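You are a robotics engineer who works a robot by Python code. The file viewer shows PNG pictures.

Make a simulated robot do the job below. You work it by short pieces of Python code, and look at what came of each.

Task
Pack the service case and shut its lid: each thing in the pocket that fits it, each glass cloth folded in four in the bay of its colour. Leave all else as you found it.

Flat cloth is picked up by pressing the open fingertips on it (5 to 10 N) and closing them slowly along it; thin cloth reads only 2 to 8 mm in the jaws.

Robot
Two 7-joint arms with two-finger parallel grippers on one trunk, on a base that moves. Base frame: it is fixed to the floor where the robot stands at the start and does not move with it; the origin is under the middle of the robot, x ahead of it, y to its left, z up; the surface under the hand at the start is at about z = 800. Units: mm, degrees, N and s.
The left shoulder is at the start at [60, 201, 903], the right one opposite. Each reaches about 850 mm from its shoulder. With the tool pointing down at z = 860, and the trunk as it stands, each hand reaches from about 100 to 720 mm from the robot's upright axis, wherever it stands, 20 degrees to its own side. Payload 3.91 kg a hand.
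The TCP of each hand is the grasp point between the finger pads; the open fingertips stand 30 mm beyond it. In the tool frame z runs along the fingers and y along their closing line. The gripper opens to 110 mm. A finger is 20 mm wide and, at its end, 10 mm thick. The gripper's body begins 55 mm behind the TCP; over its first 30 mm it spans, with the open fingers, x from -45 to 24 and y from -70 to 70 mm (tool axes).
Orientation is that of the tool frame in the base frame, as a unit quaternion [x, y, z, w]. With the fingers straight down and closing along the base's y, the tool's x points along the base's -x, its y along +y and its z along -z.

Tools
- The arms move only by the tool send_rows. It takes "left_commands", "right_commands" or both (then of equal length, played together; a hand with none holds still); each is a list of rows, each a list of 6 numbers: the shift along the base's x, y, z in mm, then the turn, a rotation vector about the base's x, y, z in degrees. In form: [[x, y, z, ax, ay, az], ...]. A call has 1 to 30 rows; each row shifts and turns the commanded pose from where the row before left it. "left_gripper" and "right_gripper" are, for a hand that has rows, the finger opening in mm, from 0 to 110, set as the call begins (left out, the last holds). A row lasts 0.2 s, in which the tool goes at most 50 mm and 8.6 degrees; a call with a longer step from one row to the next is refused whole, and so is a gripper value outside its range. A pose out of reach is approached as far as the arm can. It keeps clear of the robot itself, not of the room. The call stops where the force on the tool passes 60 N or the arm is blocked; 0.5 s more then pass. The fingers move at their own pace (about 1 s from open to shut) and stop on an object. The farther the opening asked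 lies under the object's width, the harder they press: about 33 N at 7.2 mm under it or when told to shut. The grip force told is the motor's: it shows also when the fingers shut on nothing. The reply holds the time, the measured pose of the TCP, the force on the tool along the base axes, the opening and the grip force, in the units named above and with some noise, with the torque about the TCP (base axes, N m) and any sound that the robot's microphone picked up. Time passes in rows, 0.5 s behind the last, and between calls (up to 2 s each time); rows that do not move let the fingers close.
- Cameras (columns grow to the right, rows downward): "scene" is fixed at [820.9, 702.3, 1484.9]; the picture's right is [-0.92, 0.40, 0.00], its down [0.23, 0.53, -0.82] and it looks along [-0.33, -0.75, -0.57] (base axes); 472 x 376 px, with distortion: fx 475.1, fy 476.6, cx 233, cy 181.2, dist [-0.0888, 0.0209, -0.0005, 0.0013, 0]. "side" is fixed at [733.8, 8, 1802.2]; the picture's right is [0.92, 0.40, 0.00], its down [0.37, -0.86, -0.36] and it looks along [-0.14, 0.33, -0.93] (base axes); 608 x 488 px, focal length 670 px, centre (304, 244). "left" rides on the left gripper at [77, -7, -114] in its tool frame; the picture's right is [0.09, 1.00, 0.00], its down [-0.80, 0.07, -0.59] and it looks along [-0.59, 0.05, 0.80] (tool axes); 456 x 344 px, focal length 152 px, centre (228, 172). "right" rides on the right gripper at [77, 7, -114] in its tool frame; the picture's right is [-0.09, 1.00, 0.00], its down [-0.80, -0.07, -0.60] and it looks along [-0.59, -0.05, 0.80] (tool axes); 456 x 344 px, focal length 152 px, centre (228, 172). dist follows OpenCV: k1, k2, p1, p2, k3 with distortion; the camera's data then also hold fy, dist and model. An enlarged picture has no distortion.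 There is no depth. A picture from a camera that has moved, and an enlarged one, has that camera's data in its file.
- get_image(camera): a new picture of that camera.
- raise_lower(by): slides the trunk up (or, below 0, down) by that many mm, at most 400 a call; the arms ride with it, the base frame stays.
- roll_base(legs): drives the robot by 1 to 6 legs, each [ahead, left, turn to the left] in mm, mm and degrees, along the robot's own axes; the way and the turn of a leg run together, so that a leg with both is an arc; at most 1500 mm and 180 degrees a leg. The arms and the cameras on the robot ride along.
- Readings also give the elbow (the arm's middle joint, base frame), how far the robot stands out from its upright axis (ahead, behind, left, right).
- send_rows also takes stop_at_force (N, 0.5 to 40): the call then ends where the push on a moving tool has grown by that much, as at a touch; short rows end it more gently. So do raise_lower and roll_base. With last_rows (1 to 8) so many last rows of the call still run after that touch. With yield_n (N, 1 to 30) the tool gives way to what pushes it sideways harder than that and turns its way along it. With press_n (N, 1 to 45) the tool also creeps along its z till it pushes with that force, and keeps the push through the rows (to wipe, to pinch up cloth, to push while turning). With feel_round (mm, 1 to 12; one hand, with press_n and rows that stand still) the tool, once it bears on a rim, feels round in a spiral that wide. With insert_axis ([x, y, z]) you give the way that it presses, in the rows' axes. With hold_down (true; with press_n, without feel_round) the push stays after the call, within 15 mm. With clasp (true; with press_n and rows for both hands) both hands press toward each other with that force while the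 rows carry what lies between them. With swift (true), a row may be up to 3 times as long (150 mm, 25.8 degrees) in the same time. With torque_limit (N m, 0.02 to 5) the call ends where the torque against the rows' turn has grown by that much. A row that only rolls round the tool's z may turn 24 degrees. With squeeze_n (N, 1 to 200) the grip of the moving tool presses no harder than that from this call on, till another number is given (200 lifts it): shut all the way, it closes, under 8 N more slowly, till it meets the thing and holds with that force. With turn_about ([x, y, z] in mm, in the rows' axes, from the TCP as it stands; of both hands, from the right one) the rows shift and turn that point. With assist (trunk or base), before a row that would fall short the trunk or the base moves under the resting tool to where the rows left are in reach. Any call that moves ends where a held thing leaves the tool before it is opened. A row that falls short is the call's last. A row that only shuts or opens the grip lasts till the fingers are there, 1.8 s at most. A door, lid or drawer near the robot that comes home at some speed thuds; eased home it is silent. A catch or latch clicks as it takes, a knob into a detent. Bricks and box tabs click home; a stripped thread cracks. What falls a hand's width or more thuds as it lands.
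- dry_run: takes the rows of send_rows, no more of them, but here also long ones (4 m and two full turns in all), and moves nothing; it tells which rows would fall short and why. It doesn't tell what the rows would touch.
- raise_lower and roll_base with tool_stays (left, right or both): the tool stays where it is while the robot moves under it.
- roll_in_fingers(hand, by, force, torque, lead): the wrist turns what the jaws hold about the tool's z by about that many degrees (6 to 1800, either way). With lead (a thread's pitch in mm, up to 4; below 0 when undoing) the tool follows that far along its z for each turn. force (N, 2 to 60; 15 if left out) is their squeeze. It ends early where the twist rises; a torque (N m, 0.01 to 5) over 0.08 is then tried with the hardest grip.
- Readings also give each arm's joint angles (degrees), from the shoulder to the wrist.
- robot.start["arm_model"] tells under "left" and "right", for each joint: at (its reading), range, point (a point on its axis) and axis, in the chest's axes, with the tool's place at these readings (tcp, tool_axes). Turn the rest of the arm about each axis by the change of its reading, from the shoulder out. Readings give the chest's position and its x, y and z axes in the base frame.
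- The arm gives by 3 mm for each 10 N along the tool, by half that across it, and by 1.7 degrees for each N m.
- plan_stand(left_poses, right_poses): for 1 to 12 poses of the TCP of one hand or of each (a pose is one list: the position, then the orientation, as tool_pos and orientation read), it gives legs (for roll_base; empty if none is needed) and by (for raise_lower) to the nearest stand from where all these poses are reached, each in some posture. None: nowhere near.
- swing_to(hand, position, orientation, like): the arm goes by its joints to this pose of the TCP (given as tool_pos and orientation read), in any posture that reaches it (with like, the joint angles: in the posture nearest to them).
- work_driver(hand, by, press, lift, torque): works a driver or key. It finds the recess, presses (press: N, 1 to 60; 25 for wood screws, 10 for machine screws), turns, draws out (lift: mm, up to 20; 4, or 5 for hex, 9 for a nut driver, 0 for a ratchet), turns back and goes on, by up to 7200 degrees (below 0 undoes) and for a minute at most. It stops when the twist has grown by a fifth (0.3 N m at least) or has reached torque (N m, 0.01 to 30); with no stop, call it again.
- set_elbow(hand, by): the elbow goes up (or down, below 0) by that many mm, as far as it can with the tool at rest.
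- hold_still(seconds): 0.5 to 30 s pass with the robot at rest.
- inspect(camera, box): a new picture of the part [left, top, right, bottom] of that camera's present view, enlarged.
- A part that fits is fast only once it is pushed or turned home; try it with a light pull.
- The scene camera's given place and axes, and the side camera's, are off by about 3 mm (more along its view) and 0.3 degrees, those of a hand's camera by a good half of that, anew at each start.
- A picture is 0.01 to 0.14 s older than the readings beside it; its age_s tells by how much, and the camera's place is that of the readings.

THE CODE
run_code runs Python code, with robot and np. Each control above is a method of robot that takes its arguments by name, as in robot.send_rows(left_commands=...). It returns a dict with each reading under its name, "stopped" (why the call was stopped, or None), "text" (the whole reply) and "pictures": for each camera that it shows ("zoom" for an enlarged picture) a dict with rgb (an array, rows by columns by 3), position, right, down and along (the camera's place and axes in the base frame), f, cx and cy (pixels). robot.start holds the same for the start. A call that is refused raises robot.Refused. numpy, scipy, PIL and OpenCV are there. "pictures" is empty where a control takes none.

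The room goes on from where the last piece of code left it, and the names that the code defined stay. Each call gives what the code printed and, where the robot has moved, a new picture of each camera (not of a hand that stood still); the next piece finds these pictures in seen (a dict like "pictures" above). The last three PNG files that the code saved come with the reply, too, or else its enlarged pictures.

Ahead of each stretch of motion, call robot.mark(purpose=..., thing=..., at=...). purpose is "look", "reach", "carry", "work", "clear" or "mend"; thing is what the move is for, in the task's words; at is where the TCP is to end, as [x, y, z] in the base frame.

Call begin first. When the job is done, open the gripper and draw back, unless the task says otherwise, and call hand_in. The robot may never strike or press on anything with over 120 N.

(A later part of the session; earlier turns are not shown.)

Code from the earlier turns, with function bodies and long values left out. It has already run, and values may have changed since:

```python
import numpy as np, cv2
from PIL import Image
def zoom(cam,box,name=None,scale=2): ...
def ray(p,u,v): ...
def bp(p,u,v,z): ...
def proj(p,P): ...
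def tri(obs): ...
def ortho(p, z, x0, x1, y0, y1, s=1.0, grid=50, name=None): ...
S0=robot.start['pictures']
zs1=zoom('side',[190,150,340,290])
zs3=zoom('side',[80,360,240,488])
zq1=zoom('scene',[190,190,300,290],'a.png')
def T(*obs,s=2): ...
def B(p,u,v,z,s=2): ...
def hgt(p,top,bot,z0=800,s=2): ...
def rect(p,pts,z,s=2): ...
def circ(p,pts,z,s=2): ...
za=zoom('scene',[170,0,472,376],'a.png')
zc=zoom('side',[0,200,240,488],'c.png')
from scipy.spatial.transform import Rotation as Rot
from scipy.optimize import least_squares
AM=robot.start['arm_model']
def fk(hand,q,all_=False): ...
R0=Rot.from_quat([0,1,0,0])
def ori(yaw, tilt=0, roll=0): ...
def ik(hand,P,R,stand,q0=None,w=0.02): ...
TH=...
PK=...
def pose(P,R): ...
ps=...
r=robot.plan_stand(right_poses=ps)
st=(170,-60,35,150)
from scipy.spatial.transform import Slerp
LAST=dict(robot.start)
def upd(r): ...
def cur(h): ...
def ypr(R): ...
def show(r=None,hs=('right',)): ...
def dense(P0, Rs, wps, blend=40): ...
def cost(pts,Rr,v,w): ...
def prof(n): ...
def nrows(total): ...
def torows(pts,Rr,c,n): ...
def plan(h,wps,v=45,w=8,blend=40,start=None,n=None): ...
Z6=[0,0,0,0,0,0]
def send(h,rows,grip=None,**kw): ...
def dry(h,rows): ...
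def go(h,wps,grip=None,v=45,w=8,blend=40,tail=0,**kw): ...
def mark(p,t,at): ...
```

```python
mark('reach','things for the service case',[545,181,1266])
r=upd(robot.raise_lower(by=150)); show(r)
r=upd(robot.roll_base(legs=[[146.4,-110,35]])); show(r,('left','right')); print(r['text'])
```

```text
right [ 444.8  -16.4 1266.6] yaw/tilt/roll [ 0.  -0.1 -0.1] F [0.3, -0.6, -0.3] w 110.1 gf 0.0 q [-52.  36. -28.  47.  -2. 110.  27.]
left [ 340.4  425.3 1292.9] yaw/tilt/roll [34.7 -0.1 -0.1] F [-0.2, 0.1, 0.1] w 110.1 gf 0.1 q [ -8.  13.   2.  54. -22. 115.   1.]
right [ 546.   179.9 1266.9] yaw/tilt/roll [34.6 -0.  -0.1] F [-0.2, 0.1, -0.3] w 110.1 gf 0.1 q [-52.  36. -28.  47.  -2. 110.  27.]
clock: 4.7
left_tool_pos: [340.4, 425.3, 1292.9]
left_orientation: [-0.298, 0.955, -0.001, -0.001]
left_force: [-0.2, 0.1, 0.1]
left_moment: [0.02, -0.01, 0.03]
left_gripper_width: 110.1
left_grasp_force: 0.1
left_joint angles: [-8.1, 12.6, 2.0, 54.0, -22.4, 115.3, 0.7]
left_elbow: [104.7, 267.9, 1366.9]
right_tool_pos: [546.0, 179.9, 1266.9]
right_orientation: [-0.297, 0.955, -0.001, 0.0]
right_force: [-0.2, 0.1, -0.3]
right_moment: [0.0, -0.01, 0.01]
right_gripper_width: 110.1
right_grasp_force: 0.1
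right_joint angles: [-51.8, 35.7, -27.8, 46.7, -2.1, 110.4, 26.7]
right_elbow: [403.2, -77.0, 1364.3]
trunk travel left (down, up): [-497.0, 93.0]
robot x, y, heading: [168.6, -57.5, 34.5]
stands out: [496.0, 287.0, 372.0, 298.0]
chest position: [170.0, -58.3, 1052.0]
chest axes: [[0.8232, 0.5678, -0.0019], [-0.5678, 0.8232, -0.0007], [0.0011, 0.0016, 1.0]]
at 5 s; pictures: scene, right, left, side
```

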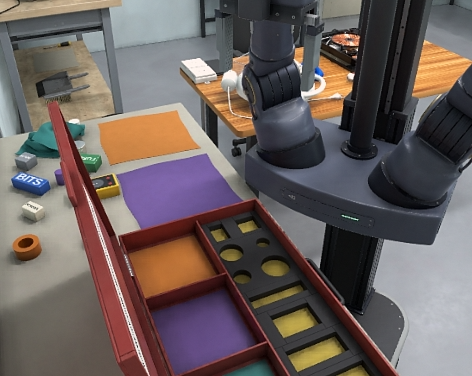

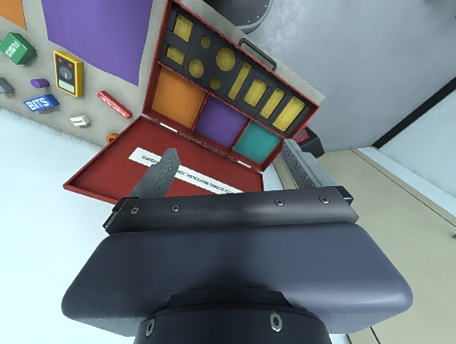

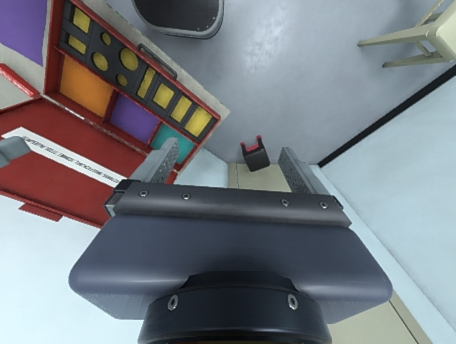

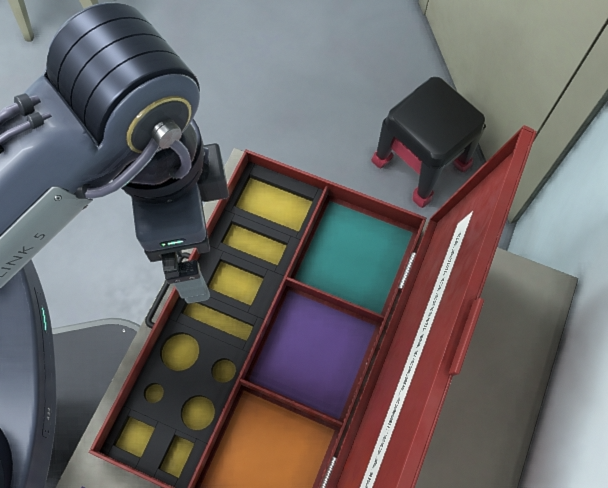

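```python
def zbox(cam,P,rad,minw=76):
    p=robot.get_image(camera=cam)['pictures'][cam]
    P=np.array(P,float); c=np.array([P+[a,b,0] for a in(-rad,rad) for b in(-rad,rad)]); uv=proj(p,c)
    H,W=p['rgb'].shape[:2]; lo=uv.min(0); hi=uv.max(0); m=(lo+hi)/2; w=max(hi[0]-lo[0],(hi[1]-lo[1])*W/H,minw); w=min(w,W); hh=w*H/W
    l=np.clip(m[0]-w/2,0,W-w); t=np.clip(m[1]-hh/2,0,H-hh)
    return robot.inspect(camera=cam,box=[int(l),int(t),int(min(W,l+w+1)),int(min(H,t+hh+1))])['pictures']['zoom']
z1=zbox('right',[800,-280,828],150); ortho(z1,828,660,980,-500,-60,2.5,50,'a.png')
z2=zbox('right',[510,200,822],200); ortho(z2,822,420,600,-60,480,2.4,50,'b.png')
```

```text
at 5 s; pictures: a.png, b.png
```

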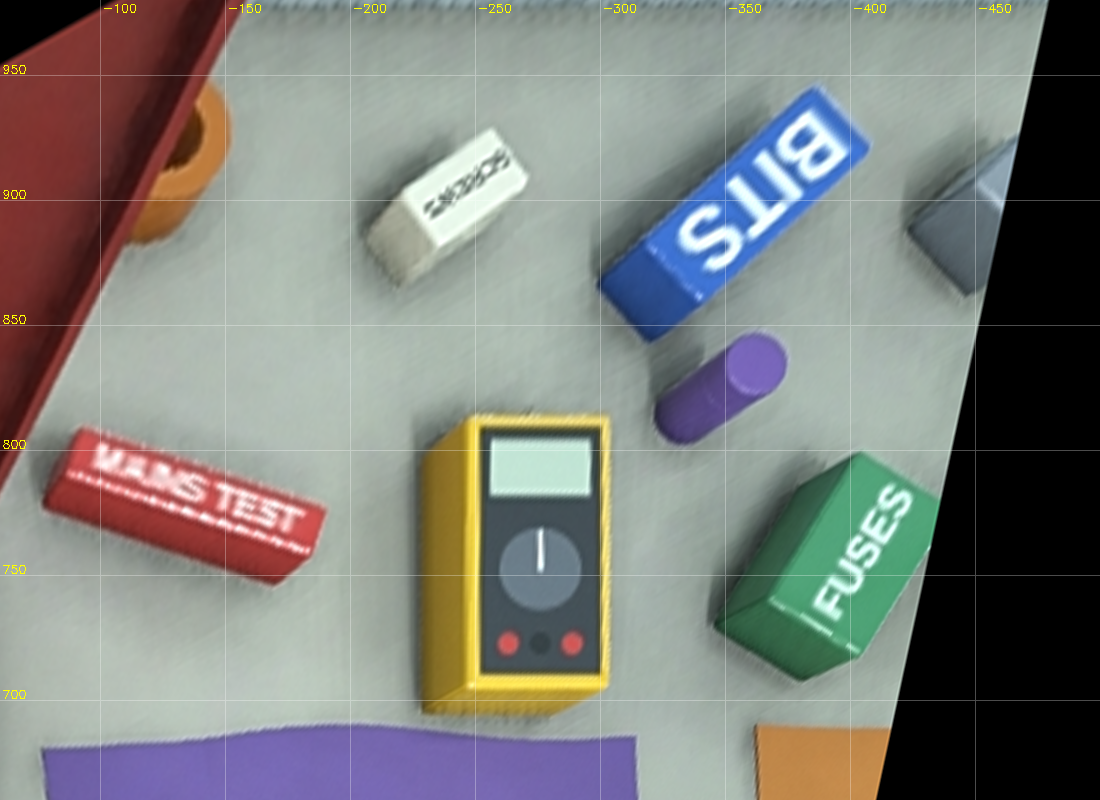

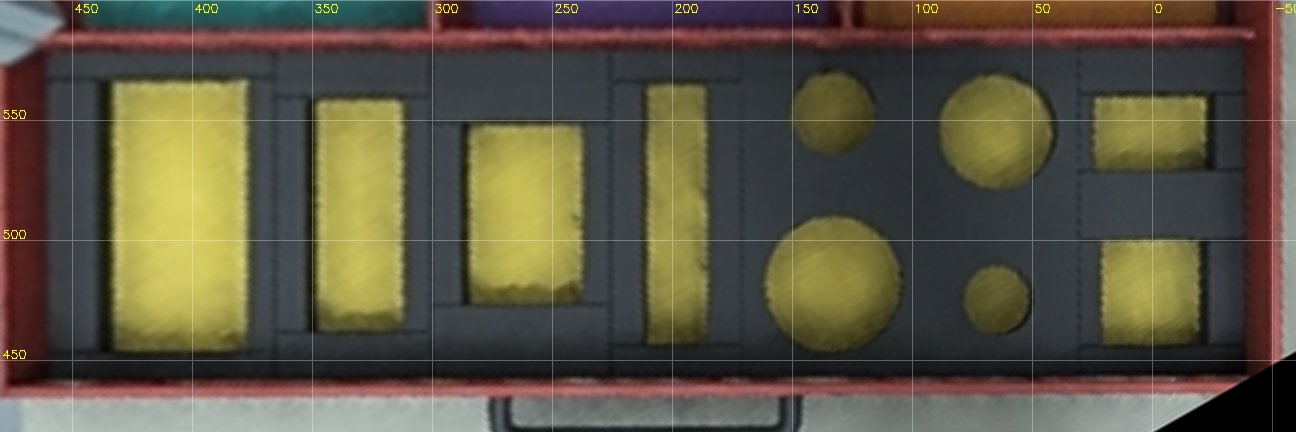

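```python
def look(P,z,rad=70,s=5,name='a.png',cam='right',grid=10,marks=()):
    p=zbox(cam,[P[0],P[1],z],rad)
    x0,x1,y0,y1=round(P[0])-rad,round(P[0])+rad,round(P[1])-rad,round(P[1])+rad
    im=ortho(p,z,x0,x1,y0,y1,s,grid)
    for m in marks:
        q=np.array([[(y1-y)*s,(x1-x)*s] for x,y in m]); cv2.polylines(im,[np.round(q*16).astype(np.int32)],True,(255,0,255),1,cv2.LINE_AA,4)
    Image.fromarray(im).save(name)
    return dict(p=p,z=z,x1=x1,y1=y1,s=s,im=im)
def px(L,c,r): return np.array([L['x1']-r/L['s'],L['y1']-c/L['s']])
def box(c,l,w,yaw):
    a=np.radians(yaw); u=np.array([np.cos(a),np.sin(a)]); v=np.array([-u[1],u[0]]); c=np.array(c[:2],float)
    return [c+u*l/2*i+v*w/2*j for i,j in((1,1),(1,-1),(-1,-1),(-1,1))]
def ring(c,d): return [np.array(c[:2])+d/2*np.array([np.cos(t),np.sin(t)]) for t in np.linspace(0,2*np.pi,48,endpoint=False)]
mark('reach','multimeter',[759,-273,846])
rows=plan('right',[([690,-200,1040],ori(5),120),([759,-273,900],ori(0))])
dry('right',rows)
r=send('right',rows,80); show(r)
L=look([759,-273],830,marks=[box([759,-273],108,57,0)])
```

```text
dry: every row is in reach
right [ 758.8 -276.4  900.4] yaw/tilt/roll [-0.  -0.1  0.1] F [0.2, 1.1, -0.6] w 79.8 gf 0.1 q [  9.  30. -47.  96.  12.  47. -20.]
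["right joints allow a turn about the tool's z of: [230.0, -180.0]"]
at 8 s; pictures: scene, right, side, a.png
```

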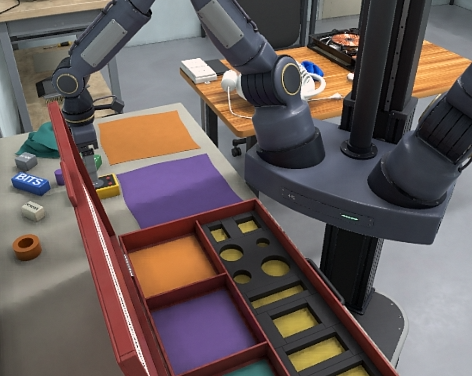

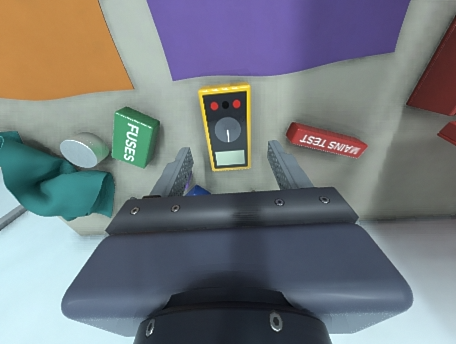

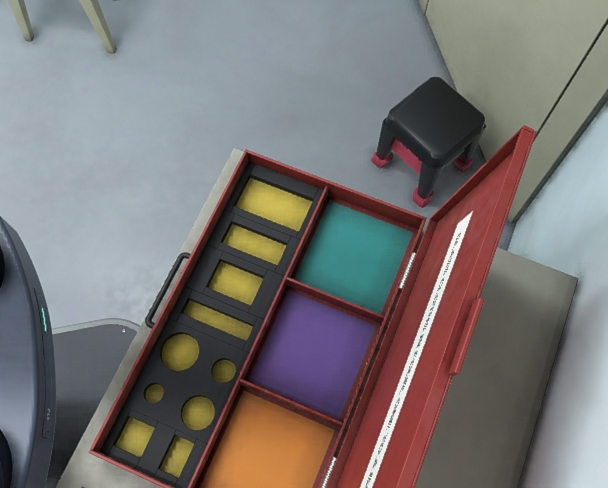

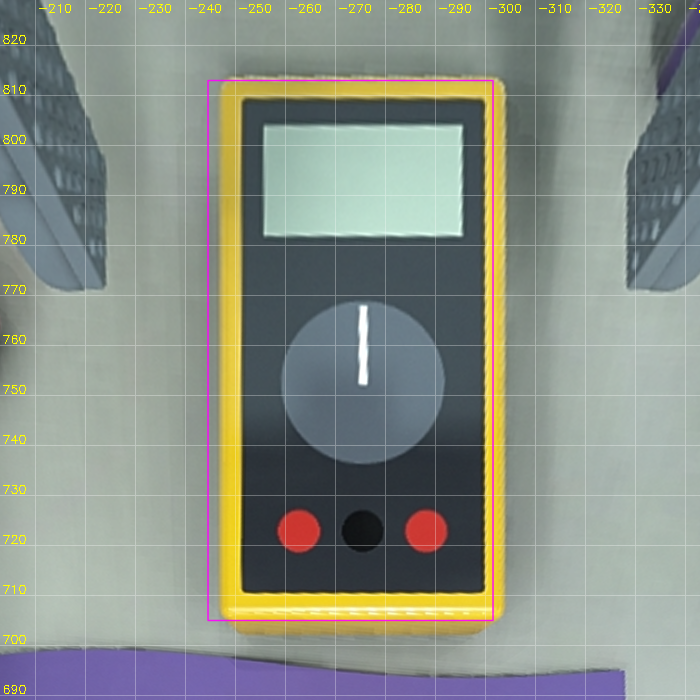

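```python
g=robot.get_image(camera='right'); print(g.keys()); print(g['text'])
for i in range(4):
    g=robot.get_image(camera='right'); print(g['pictures']['right']['position'])
r=go('right',[([759.8,-276.8,847],ori(0))],v=30)
r=send('right',[Z6],0); show(r)
Lg=look([759,-276],830,name='a.png')
```

```text
dict_keys(['stopped', 'text', 'taken', 'pictures'])
taken
[ 682.1 -268.9 1013.5]
[ 682.1 -268.9 1013.5]
[ 682.1 -268.9 1013.5]
[ 682.1 -268.9 1013.5]
right [ 758.7 -275.   845.9] yaw/tilt/roll [-0.  -0.1  0.1] F [0.2, 0.1, 0.6] w 79.8 gf 0.1 q [ 15.  36. -42.  97.  16.  40. -23.]
["right joints allow a turn about the tool's z of: [230.0, -200.0]"]
right [ 759.4 -274.5  847.4] yaw/tilt/roll [-0.  -0.1  0. ] F [0.6, -0.7, 2.0] w 57.2 gf 33.1 q [ 14.  36. -42.  96.  16.  40. -23.]
["right joints allow a turn about the tool's z of: [230.0, -200.0]"]
at 12 s; pictures: scene, right, side, a.png
```

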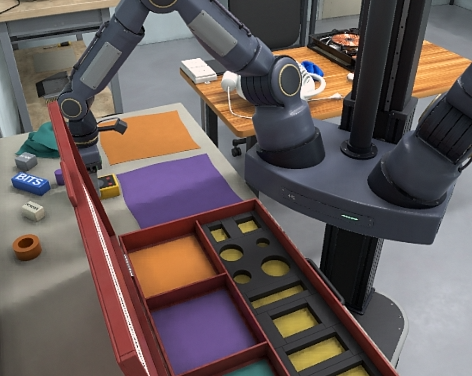

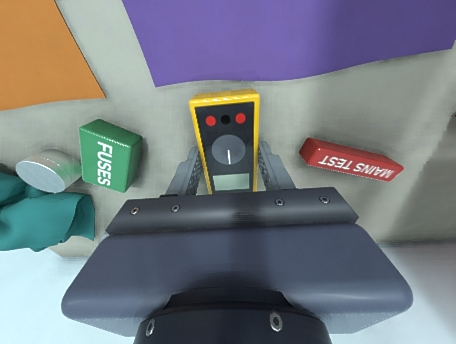

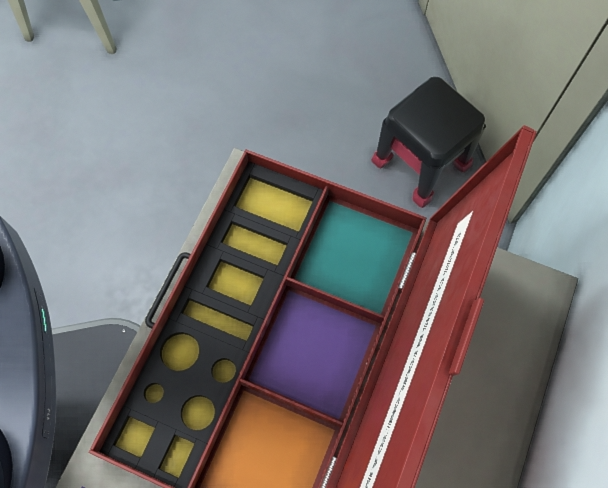

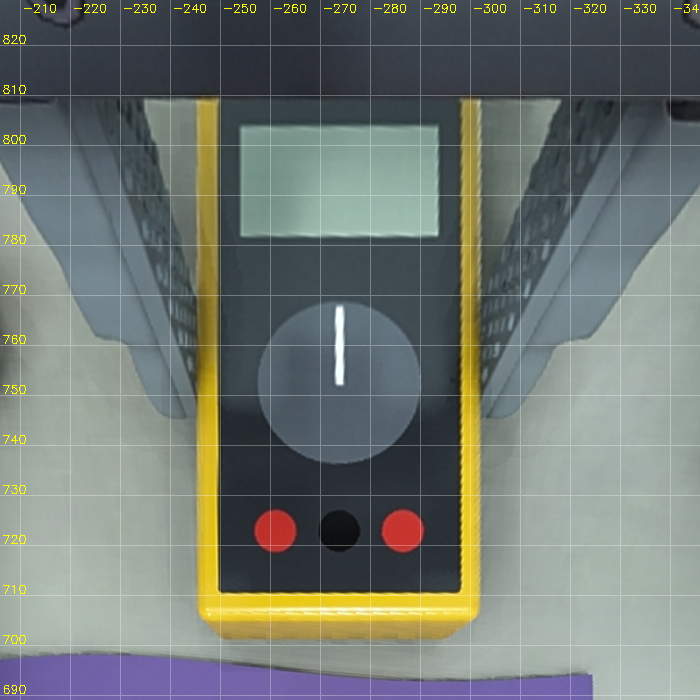

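```python
MOUNT={}
for h in ('left','right'):
    p=S0[h]; Rc=np.array([p['right'],p['down'],p['along']]).T
    MOUNT[h]=(np.array([77.3,7.1 if h=='right' else -7.1,-114.1]),R0.inv()*Rot.from_matrix(Rc))
    print(h,np.round(MOUNT[h][1].as_matrix().T,4))
# nominal mounts are mirror images: average them to take out the start pose's small tilt
Ml=MOUNT['left'][1].as_matrix(); Sg=np.diag([1,-1,1.]); Mr=Sg@Ml@np.diag([-1,1,1.])
Mr=Rot.concatenate([Rot.from_matrix(Mr),MOUNT['right'][1]]).mean()
MOUNT['right']=(MOUNT['right'][0],Mr); MOUNT['left']=(MOUNT['left'][0],Rot.from_matrix(Sg@Mr.as_matrix()@np.diag([-1,1,1.])))
def cur(h):
    p=robot.get_image(camera=h)['pictures'][h]
    R=Rot.from_matrix(np.array([p['right'],p['down'],p['along']]).T)*MOUNT[h][1].inv()
    return np.round(np.array(p['position'])-R.apply(MOUNT[h][0]),2),R
def show(r=None,hs=('right',)):
    r=r or LAST
    for h in hs:
        p,R=cur(h); print(h,np.round(p,1),'(read',r[h+'_tool_pos'],') ypr',ypr(R),'F',r[h+'_force'],'w',r[h+'_gripper_width'],'gf',r[h+'_grasp_force'],'q',np.round(r[h+'_joint angles']).astype(int))
    if r.get('stopped'): print('STOPPED',r['stopped'])
    ex=[l for l in r['text'].split('\n') if not any(l.startswith(s) for s in ('left_','right_','clock','trunk tr','robot x','stands','chest','right joints','left joints'))]
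    if ex: print(ex)
show()
mark('carry','multimeter',[509.7,407,855])
rows=plan('right',[([755,-272,935],ori(0),50),([570,-110,940],ori(0),120),([509.7,407,935],ori(0),40),([509.7,407,882],ori(0))])
print(len(rows)); dry('right',rows)
r=send('right',rows); show(r)
P,R=cur('right')
L=look([510,407],822,rad=75,s=5,marks=[box([509.7,407],113.4,61.9,0)])
L2=look([510,407],P[2]-17,rad=75,s=5,name='b.png',marks=[box(P,108,57,0)])
```

```text
left [[ 8.650e-02  9.962e-01  1.000e-04]
 [-8.015e-01  6.970e-02 -5.940e-01]
 [-5.917e-01  5.130e-02  8.045e-01]]
right [[-0.0866  0.9962  0.0015]
 [-0.8017 -0.0687 -0.5938]
 [-0.5915 -0.0526  0.8046]]
right [ 759.7 -275.   846.4] (read [759.4, -274.5, 847.4] ) ypr [-0.1 -0.   0. ] F [0.6, -0.7, 2.0] w 57.2 gf 33.1 q [ 14  36 -42  96  16  40 -23]
22
dry: every row is in reach
right [510.8 407.1 884.2] (read [510.0, 407.0, 883.6] ) ypr [-0.1  0.3 -0.2] F [-1.0, 0.5, -1.6] w 57.2 gf 33.2 q [-47  85 -32  34  17  76  69]
at 17 s; pictures: scene, right, side, a.png, b.png
```

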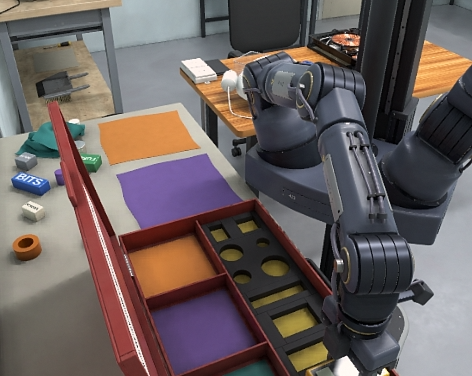

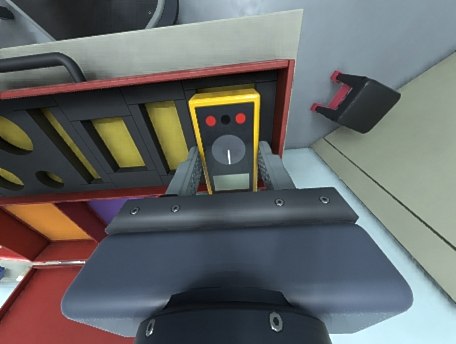

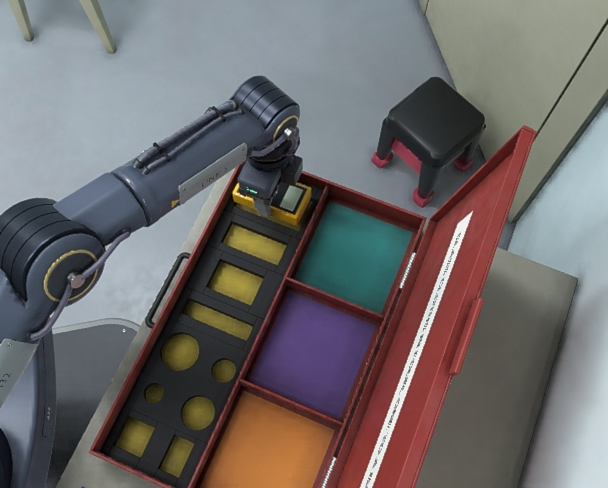

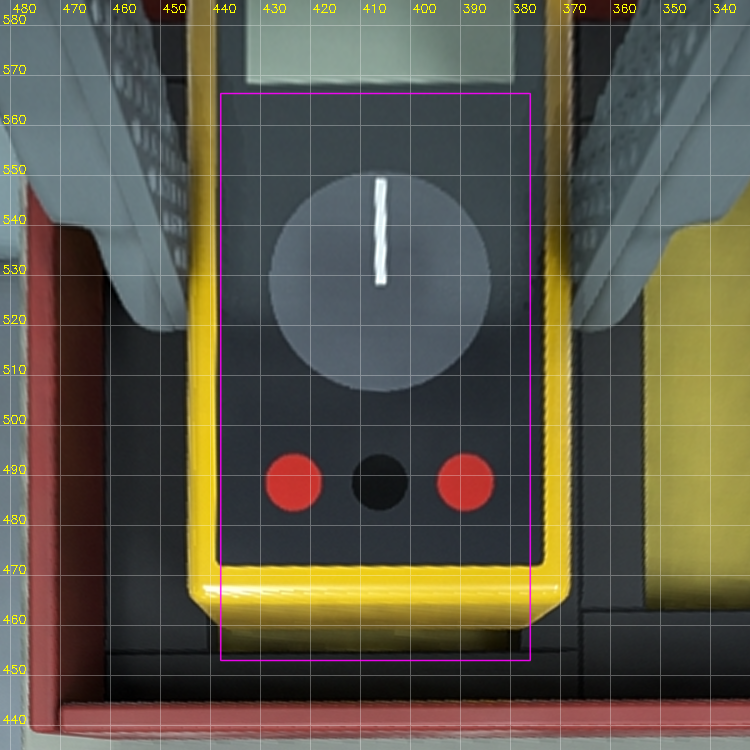

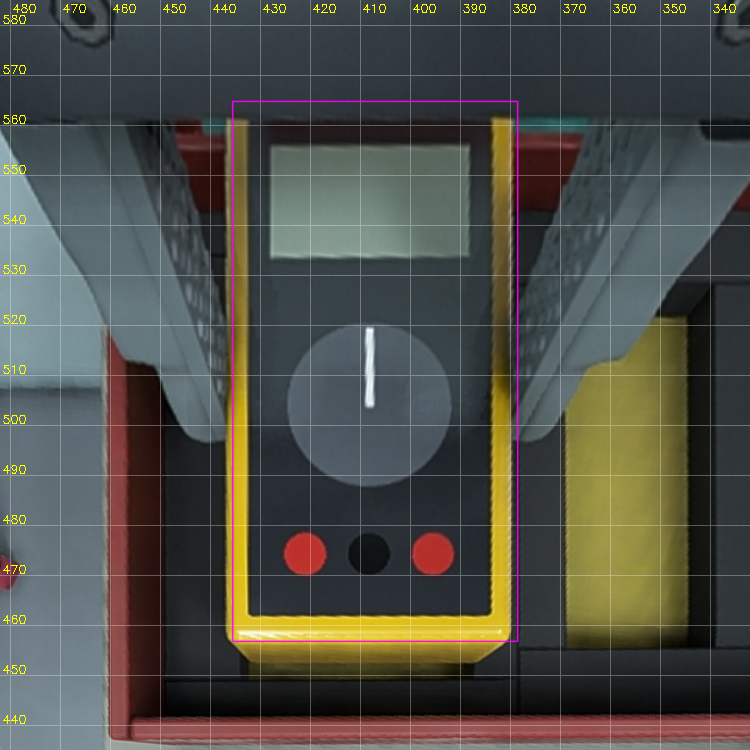

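```python
def lower(dx,dy,zend,yaw=None,h='right',f=6,zfast=None):
    P,R=cur(h); R2=ori(yaw) if yaw is not None else R
    zm=zfast if zfast is not None else zend+22
    rows=plan(h,[([P[0]+dx,P[1]+dy,min(zm,P[2]-2)],R2,3),([P[0]+dx,P[1]+dy,zend],R2)],v=6)
    r=send(h,rows,stop_at_force=f); show(r,(h,)); return r
r=lower(0,0.9,850,0)
```

```text
right [509.7 407.2 855.2] (read [510.0, 406.9, 854.5] ) ypr [-0.1 -0.1  0. ] F [-0.5, 0.6, -0.4] w 57.2 gf 33.0 q [-46  88 -31  34  17  73  68]
STOPPED stopped in row 8 (right hand): the force on the tool changed by as much as was asked; the commanded pose now lies on the row's line, as far along as the tool got
["stopped in row 8 (right hand): the force on the tool changed by as much as was asked; the commanded pose now lies on the row's line, as far along as the tool got"]
at 19 s; pictures: scene, right, side
```

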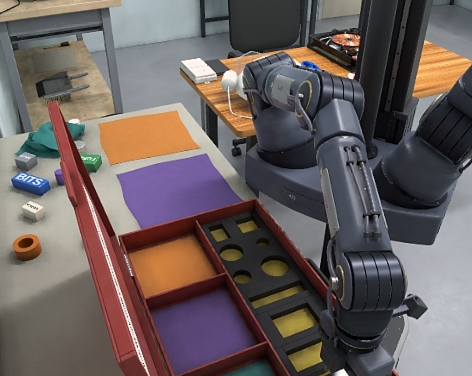

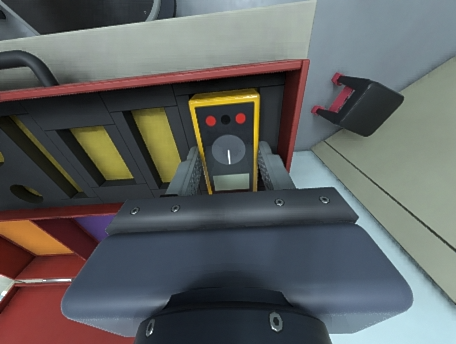

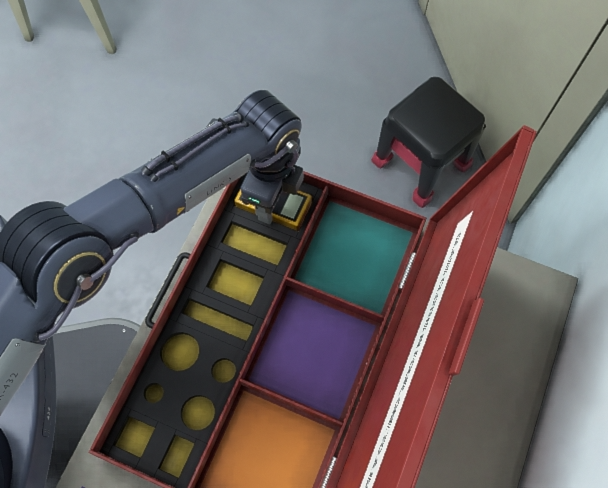

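```python
CMD={'right':cur('right'),'left':cur('left')}
def send(h,rows,grip=None,**kw):
    r=None
    for i in range(0,len(rows),30):
        ch=rows[i:i+30]; a={h+'_commands':ch}
        if grip is not None and i==0: a[h+'_gripper']=float(grip)
        r=upd(robot.send_rows(**a,**kw))
        P,R=CMD[h]; P=np.array(P,float)
        for row in ch: P=P+row[:3]; R=Rot.from_rotvec(np.radians(row[3:]))*R
        CMD[h]=(P,R)
        if r['stopped'] or 'press_n' in kw or 'yield_n' in kw: CMD[h]=cur(h)
        if r['stopped']: break
    return r
def plan(h,wps,v=45,w=8,blend=40,start=None,n=None):
    P0,Rs=start or CMD[h]; pts,Rr=dense(P0,Rs,wps,blend); c=cost(pts,Rr,v,w)
    return torows(pts,Rr,c,n or nrows(c[-1]))
def show(r=None,hs=('right',)):
    r=r or LAST
    for h in hs:
        p,R=cur(h); print(h,np.round(p,1),'err',np.round(p-CMD[h][0],1),'ypr',ypr(R),'F',r[h+'_force'],'w',r[h+'_gripper_width'],'gf',r[h+'_grasp_force'],'q',np.round(r[h+'_joint angles']).astype(int))
    ex=[l[:230] for l in r['text'].split('\n') if not any(l.startswith(s) for s in ('left_','right_','clock','trunk tr','robot x','stands','chest','right joints','left joints'))]
    if ex: print(ex)
def release_and_reach(prev,wopen,name,c,yaw,grip,zt,dims,mid=(590,-110),zp=900,tilt=0):
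    P,R=CMD['right']
    mark('clear',prev,[P[0],P[1],P[2]+60]); send('right',[Z6],wopen)
    mark('reach',name,[c[0],c[1],846])
    wps=[([P[0]+3,P[1]-3,935],R,45)]
    if mid is not None: wps.append(([mid[0],mid[1],945],ori(0.6*yaw+0.4*ypr(R)[0]),120))
    wps+=[([c[0],c[1],940],ori(yaw,tilt),40),([c[0],c[1],zp],ori(yaw,tilt))]
    rows=plan('right',wps)
    d=robot.dry_run(right_commands=rows[:30])
    if 'every row' not in d['text']: print(d['text']); return None
    if abs(grip-wopen)>6:
        send('right',rows[:3]); r=send('right',rows[3:],grip)
    else: r=send('right',rows)
    show(r)
    return look(c,zt,rad=dims[2] if len(dims)>2 else 60,s=6,marks=[box(c,dims[0],dims[1],yaw) if dims[1] else ring(c,dims[0])])
L=release_and_reach('multimeter',66,'bits box',[903,-365],-47,62,828,(92,34))
zoom('side',[190,150,340,290],'b.png',1);
```

```text
right [ 902.9 -365.4  900.3] err [-0.1 -0.4  0.3] ypr [-46.8   0.    0.2] F [-0.2, -0.3, -0.2] w 66.5 gf 0.1 q [ 32  52 -45  47  25  73  20]
at 26 s; pictures: scene, right, side, a.png, b.png
```

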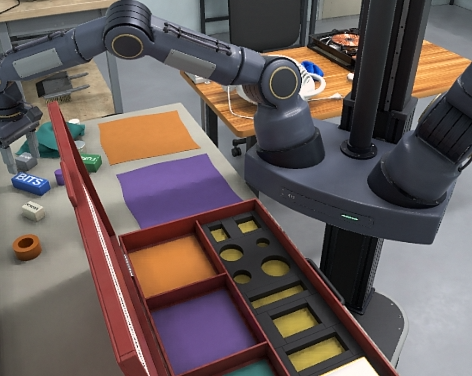

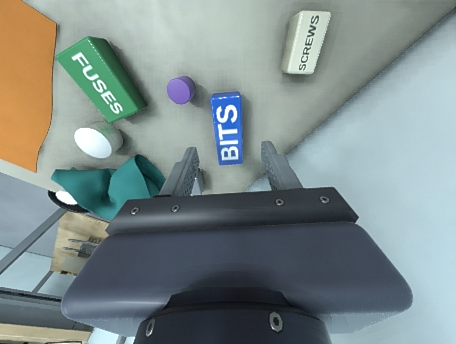

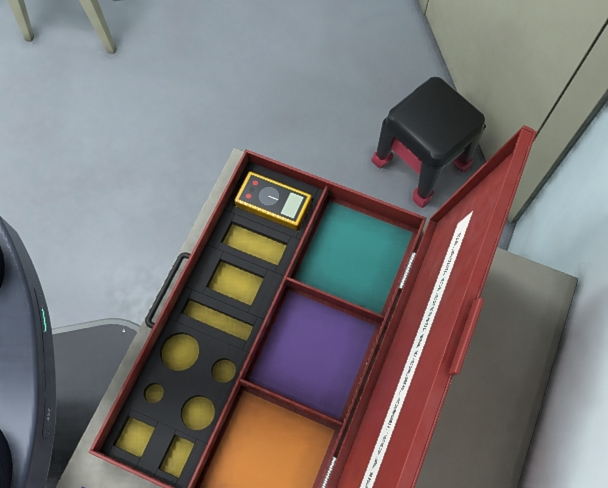

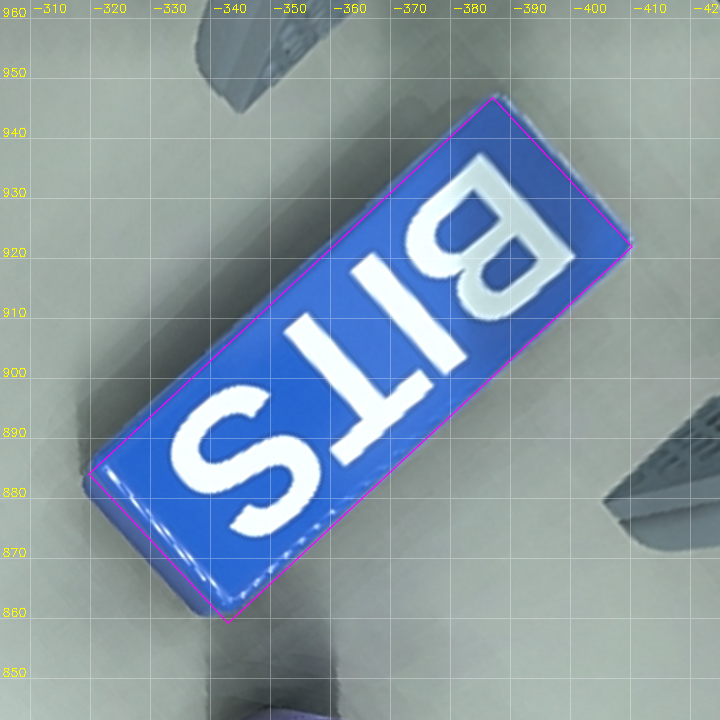

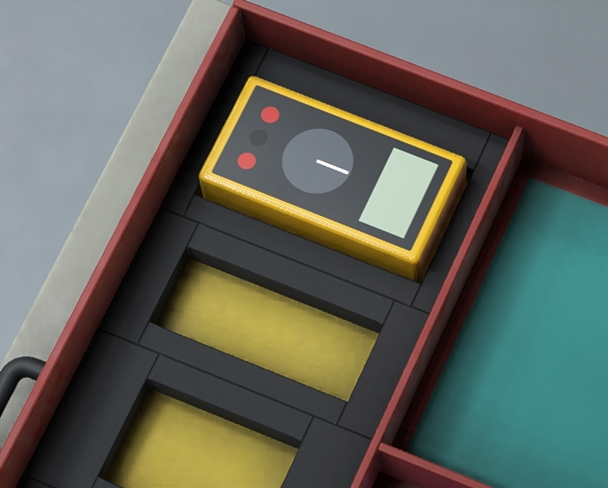

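```python
def grab_and_carry(name,c,yaw,wexp,pc,pyaw,ztop,dims,pdims,zg=846,mid=(570,-110),tilt=0,hover=884):
    a=np.radians(yaw); c=np.array(c,float)-1.1*np.array([-np.sin(a),np.cos(a)])
    go('right',[([c[0],c[1],zg],ori(yaw,tilt))],v=30)
    r=send('right',[Z6],0); show(r)
    if abs(r['right_gripper_width']-wexp)>4: print('unexpected width'); return
    zg=cur('right')[0][2]
    mark('carry',name,[pc[0],pc[1],zg+8.5])
    wps=[([c[0]-3,c[1]+3,935],ori(yaw,tilt),50)]
    if mid is not None: wps.append(([mid[0],mid[1],942],ori(0.4*yaw+0.6*pyaw,tilt),120))
    wps+=[([pc[0],pc[1],937],ori(pyaw,tilt),35),([pc[0],pc[1],hover],ori(pyaw,tilt))]
    rows=plan('right',wps)
    d=robot.dry_run(right_commands=rows[:30])
    if 'every row' not in d['text']: print(d['text']); return None
    r=send('right',rows); show(r)
    P,R=cur('right'); a=np.radians(pyaw); off=1.1*np.array([-np.sin(a),np.cos(a)])
    rad=int(max(pdims[0],pdims[1] or 0)/2+22); s=int(330/rad)
    f=lambda c,d,y:(box(c,d[0],d[1],y) if d[1] else ring(c,d[0]))
    L=look(pc,822,rad=rad,s=s,marks=[f(np.array(pc)+off,pdims,pyaw)])
    L2=look(pc,P[2]-zg+ztop,rad=rad,s=s,name='b.png',marks=[f(np.array(pc)+off,dims,pyaw)])
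    g=np.clip((L['im'].astype(float)/255)**0.6*255,0,255).astype(np.uint8)
    Image.fromarray(np.hstack([g,L2['im']])).save('a.png'); os.remove('b.png')
    print('floor touch expected at',zg+8.7)
import os
grab_and_carry('bits box',[903.7,-364.9],-46.8,34.5,[510.5,332.2],0,827.5,(92.5,34.5),(97.6,39.6))
```

```text
right [ 901.1 -366.6  844.3] err [-1.8 -0.9 -1.7] ypr [-47.   -0.    0.2] F [-1.1, -0.5, 0.0] w 66.5 gf 0.1 q [ 34  57 -43  48  26  67  19]
right [ 902.3 -365.6  846.4] err [-0.6  0.   0.4] ypr [-46.6  -0.1   0.2] F [-0.3, -0.5, 1.2] w 35.4 gf 32.9 q [ 34  57 -43  48  26  67  19]
right [507.6 333.4 881.7] err [-2.9  1.2 -2.3] ypr [-0.   0.1  0.1] F [-0.6, -0.3, -1.8] w 35.4 gf 33.3 q [-52  72 -31  64  16  61  63]
floor touch expected at 855.09
at 34 s; pictures: scene, right, side, a.png
```

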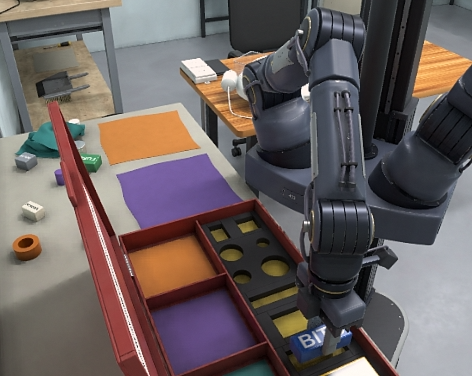

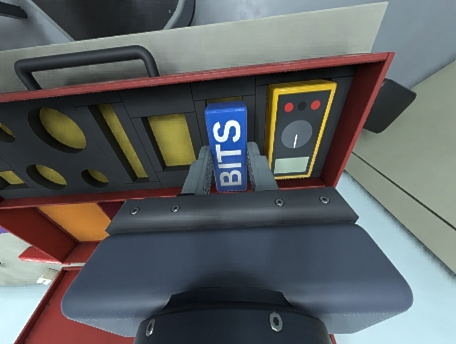

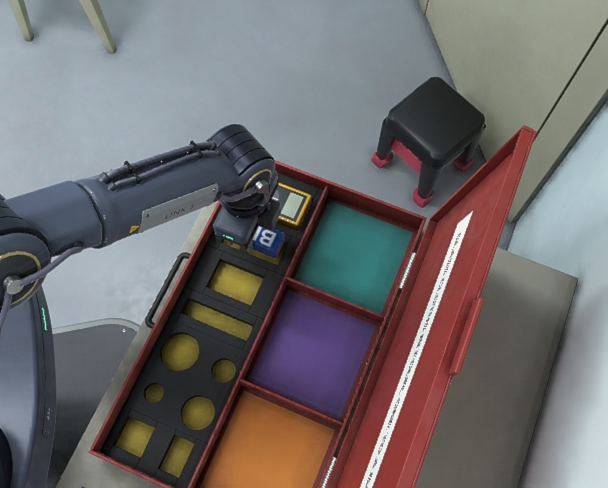

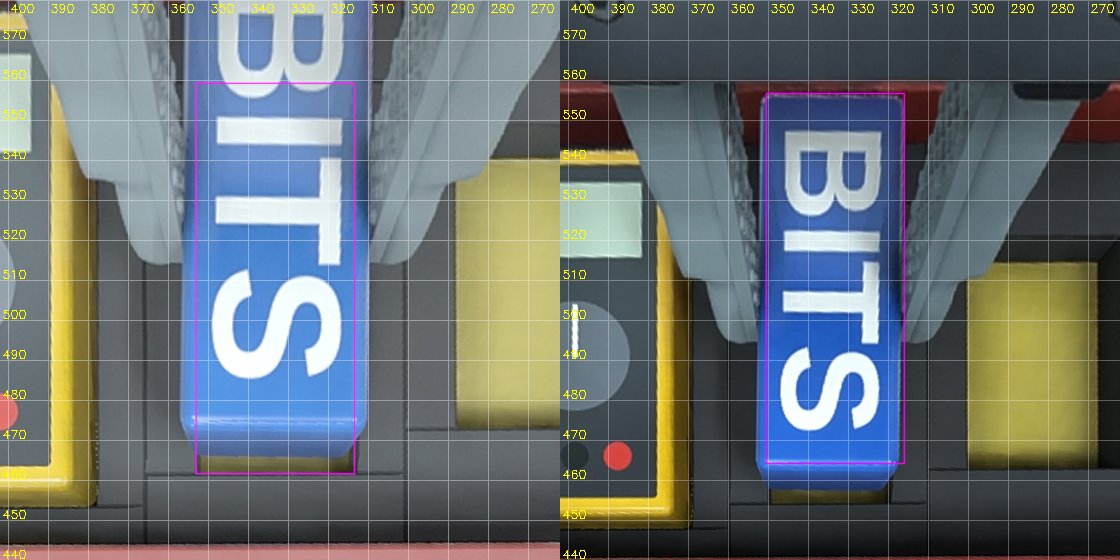

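```python
def lower(x,y,zexp,yaw,h='right',f=6,tilt=0):
    P,R=CMD[h]; R2=ori(yaw,tilt)
    rows=plan(h,[([x,y,min(zexp+19,P[2]-2)],R2,3),([x,y,zexp-4],R2)],v=5)
    r=send(h,rows,stop_at_force=f); show(r,(h,)); return abs(cur(h)[0][2]-zexp)<2.5
ok=lower(508.9,332.2,855,0); print(ok)
if ok: L=release_and_reach('bits box',45,'fuses box',[761,-401],-32,66,829,(70,44.5))
```

```text
right [507.4 334.8 867.8] err [0. 0. 0.] ypr [-0.1  0.   0.2] F [0.3, -0.3, -0.1] w 35.4 gf 33.0 q [-51  73 -31  64  16  60  63]
["stopped in row 6 (right hand): the force on the tool changed by as much as was asked; the commanded pose now lies on the row's line, as far along as the tool got"]
False
at 35 s; pictures: scene, right, side
```

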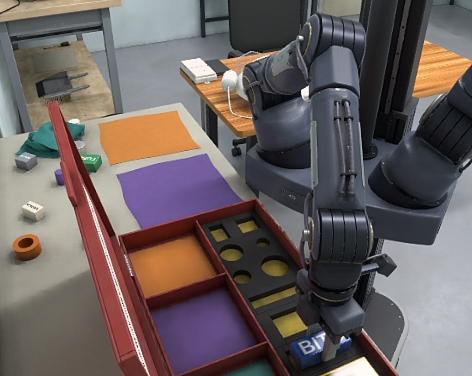

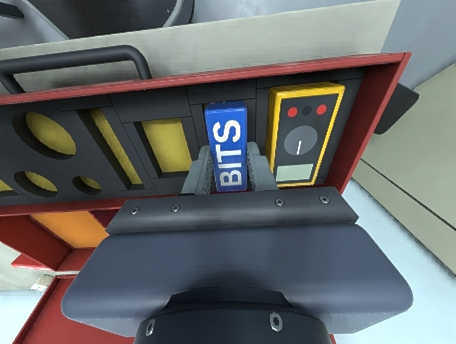

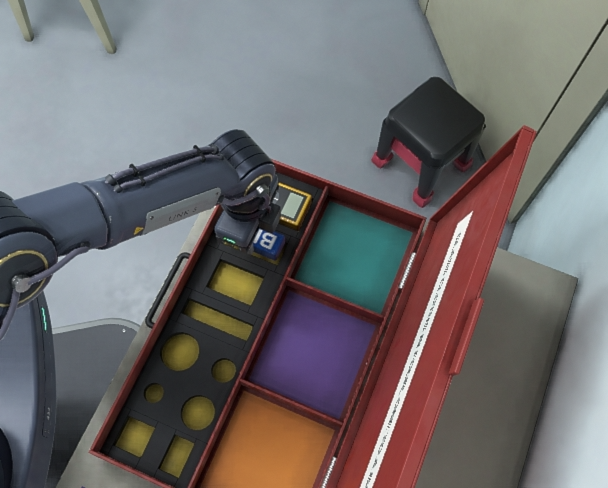

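```python
def both(pc,pyaw,ztopnow,dims,pdims):
    a=np.radians(pyaw); off=1.1*np.array([-np.sin(a),np.cos(a)])
    rad=int(max(pdims[0],pdims[1] or 0)/2+15); s=int(330/rad)
    f=lambda c,d,y:(box(c,d[0],d[1],y) if d[1] else ring(c,d[0]))
    L=look(pc,822,rad=rad,s=s,marks=[f(np.array(pc)+off,pdims,pyaw)])
    L2=look(pc,ztopnow,rad=rad,s=s,marks=[f(np.array(pc)+off,dims,pyaw)])
    g=np.clip((L['im'].astype(float)/255)**0.6*255,0,255).astype(np.uint8)
    Image.fromarray(np.hstack([g,L2['im']])).save('a.png')
both([510.5,332.2],0,867.8-846.4+827.5,(92.5,35),(97.6,39.6))
print(LAST['text'])
```

```text
clock: 35.4
left_tool_pos: [340.3, 425.8, 1293.5]
left_orientation: [-0.298, 0.955, -0.001, -0.001]
left_force: [0.3, 0.6, 0.0]
left_moment: [-0.02, 0.02, -0.02]
left_gripper_width: 110.1
left_grasp_force: 0.0
left_joint angles: [-8.1, 12.5, 2.0, 54.1, -22.4, 115.3, 0.8]
left_elbow: [106.4, 267.8, 1367.4]
right_tool_pos: [506.9, 333.6, 867.2]
right_orientation: [0.0, 1.0, 0.001, 0.0]
right_force: [0.3, -0.3, -0.1]
right_moment: [-0.02, 0.01, 0.02]
right_gripper_width: 35.4
right_grasp_force: 33.0
right_joint angles: [-51.2, 73.2, -30.6, 64.1, 15.7, 59.5, 63.0]
right_elbow: [384.3, 90.3, 1228.9]
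right joints allow a turn about the tool's z of: [130.0, -270.0]
trunk travel left (down, up): [-497.0, 93.0]
robot x, y, heading: [168.6, -57.5, 34.5]
stands out: [555.0, 287.0, 373.0, 297.0]
chest position: [169.6, -57.4, 1052.9]
chest axes: [[0.8233, 0.5676, -0.0019], [-0.5676, 0.8233, -0.0013], [0.0009, 0.0021, 1.0]]
stopped in row 6 (right hand): the force on the tool changed by as much as was asked; the commanded pose now lies on the row's line, as far along as the tool got
at 35 s; pictures: a.png
```

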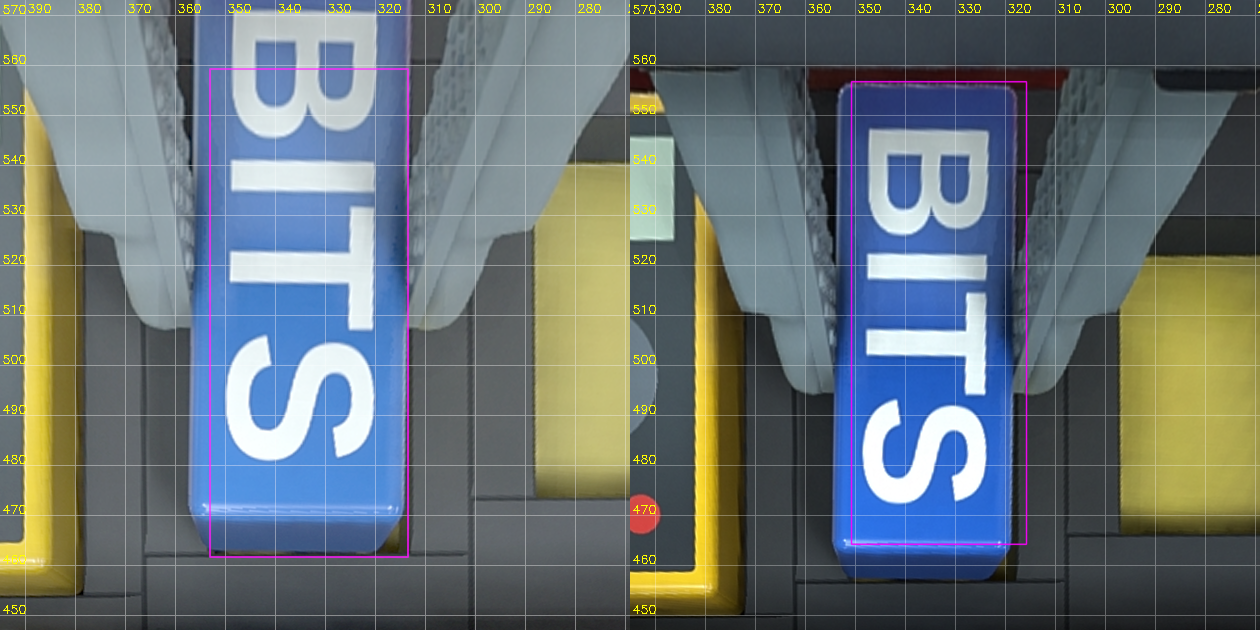

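```python
def seat(dx,dy,zexp,yaw,h='right',f=6,tilt=0,up=0):
    P,_=cur(h); R2=ori(yaw,tilt); C=CMD[h][0]
    tgt=np.array([P[0]+dx,P[1]+dy,C[2]+up])
    if np.linalg.norm(tgt-C)>0.8:
        rows=plan(h,[(tgt,R2)],v=5,n=1)+[Z6]*2; r=send(h,rows); show(r,(h,))
    rows=plan(h,[([tgt[0],tgt[1],zexp-4],R2)],v=4)
    r=send(h,rows,stop_at_force=f); show(r,(h,)); return abs(cur(h)[0][2]-zexp)<2.5
ok=seat(1.7,-2.8,855,0,up=1.5); print(ok)
if ok: L=release_and_reach('bits box',45,'fuses box',[761,-401],-32,66,829,(70,44.5))
```

```text
right [509.4 331.  868.1] err [ 0.4 -1.  -1.3] ypr [ 0.4  0.  -0. ] F [-0.6, -0.6, -0.6] w 35.4 gf 33.0 q [-51  73 -30  65  16  59  62]
right [508.9 331.5 867.2] err [0. 0. 0.] ypr [0.4 0.  0. ] F [0.9, 0.2, -0.6] w 35.4 gf 33.1 q [-51  73 -30  65  16  59  62]
["stopped in row 3 (right hand): the force on the tool changed by as much as was asked; the commanded pose now lies on the row's line, as far along as the tool got"]
False
at 38 s; pictures: scene, right, side
```

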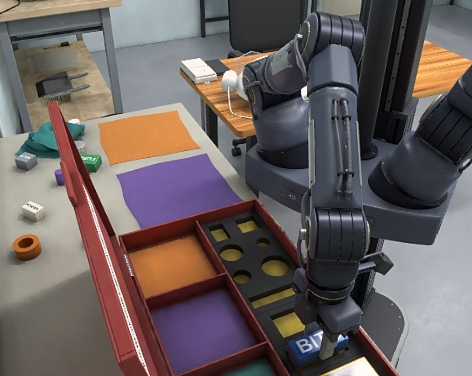

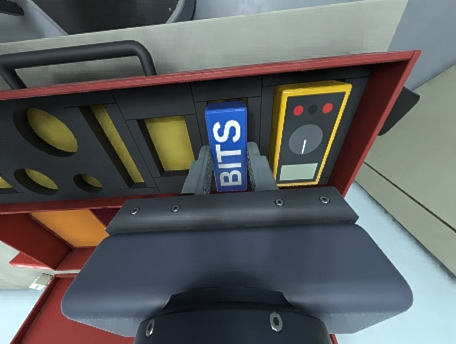

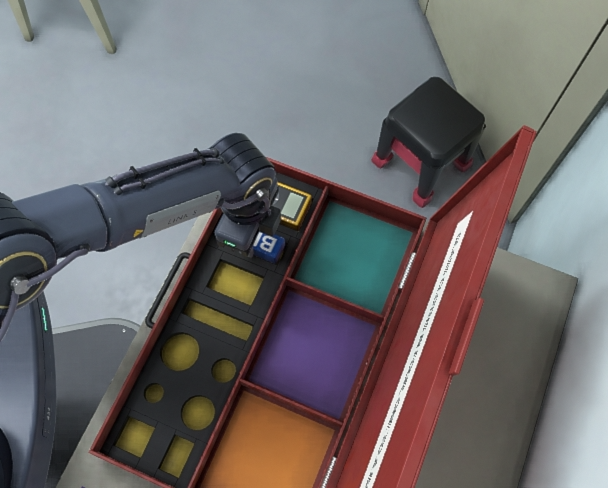

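```python
both([510.5,332.2],0,867.2-846.4+827.5,(92.5,35),(97.6,39.6))
zoom('side',[205,200,305,280],'b.png',1); zoom('scene',[270,310,350,374],'c.png',2);
```

```text
at 38 s; pictures: a.png, b.png, c.png
```

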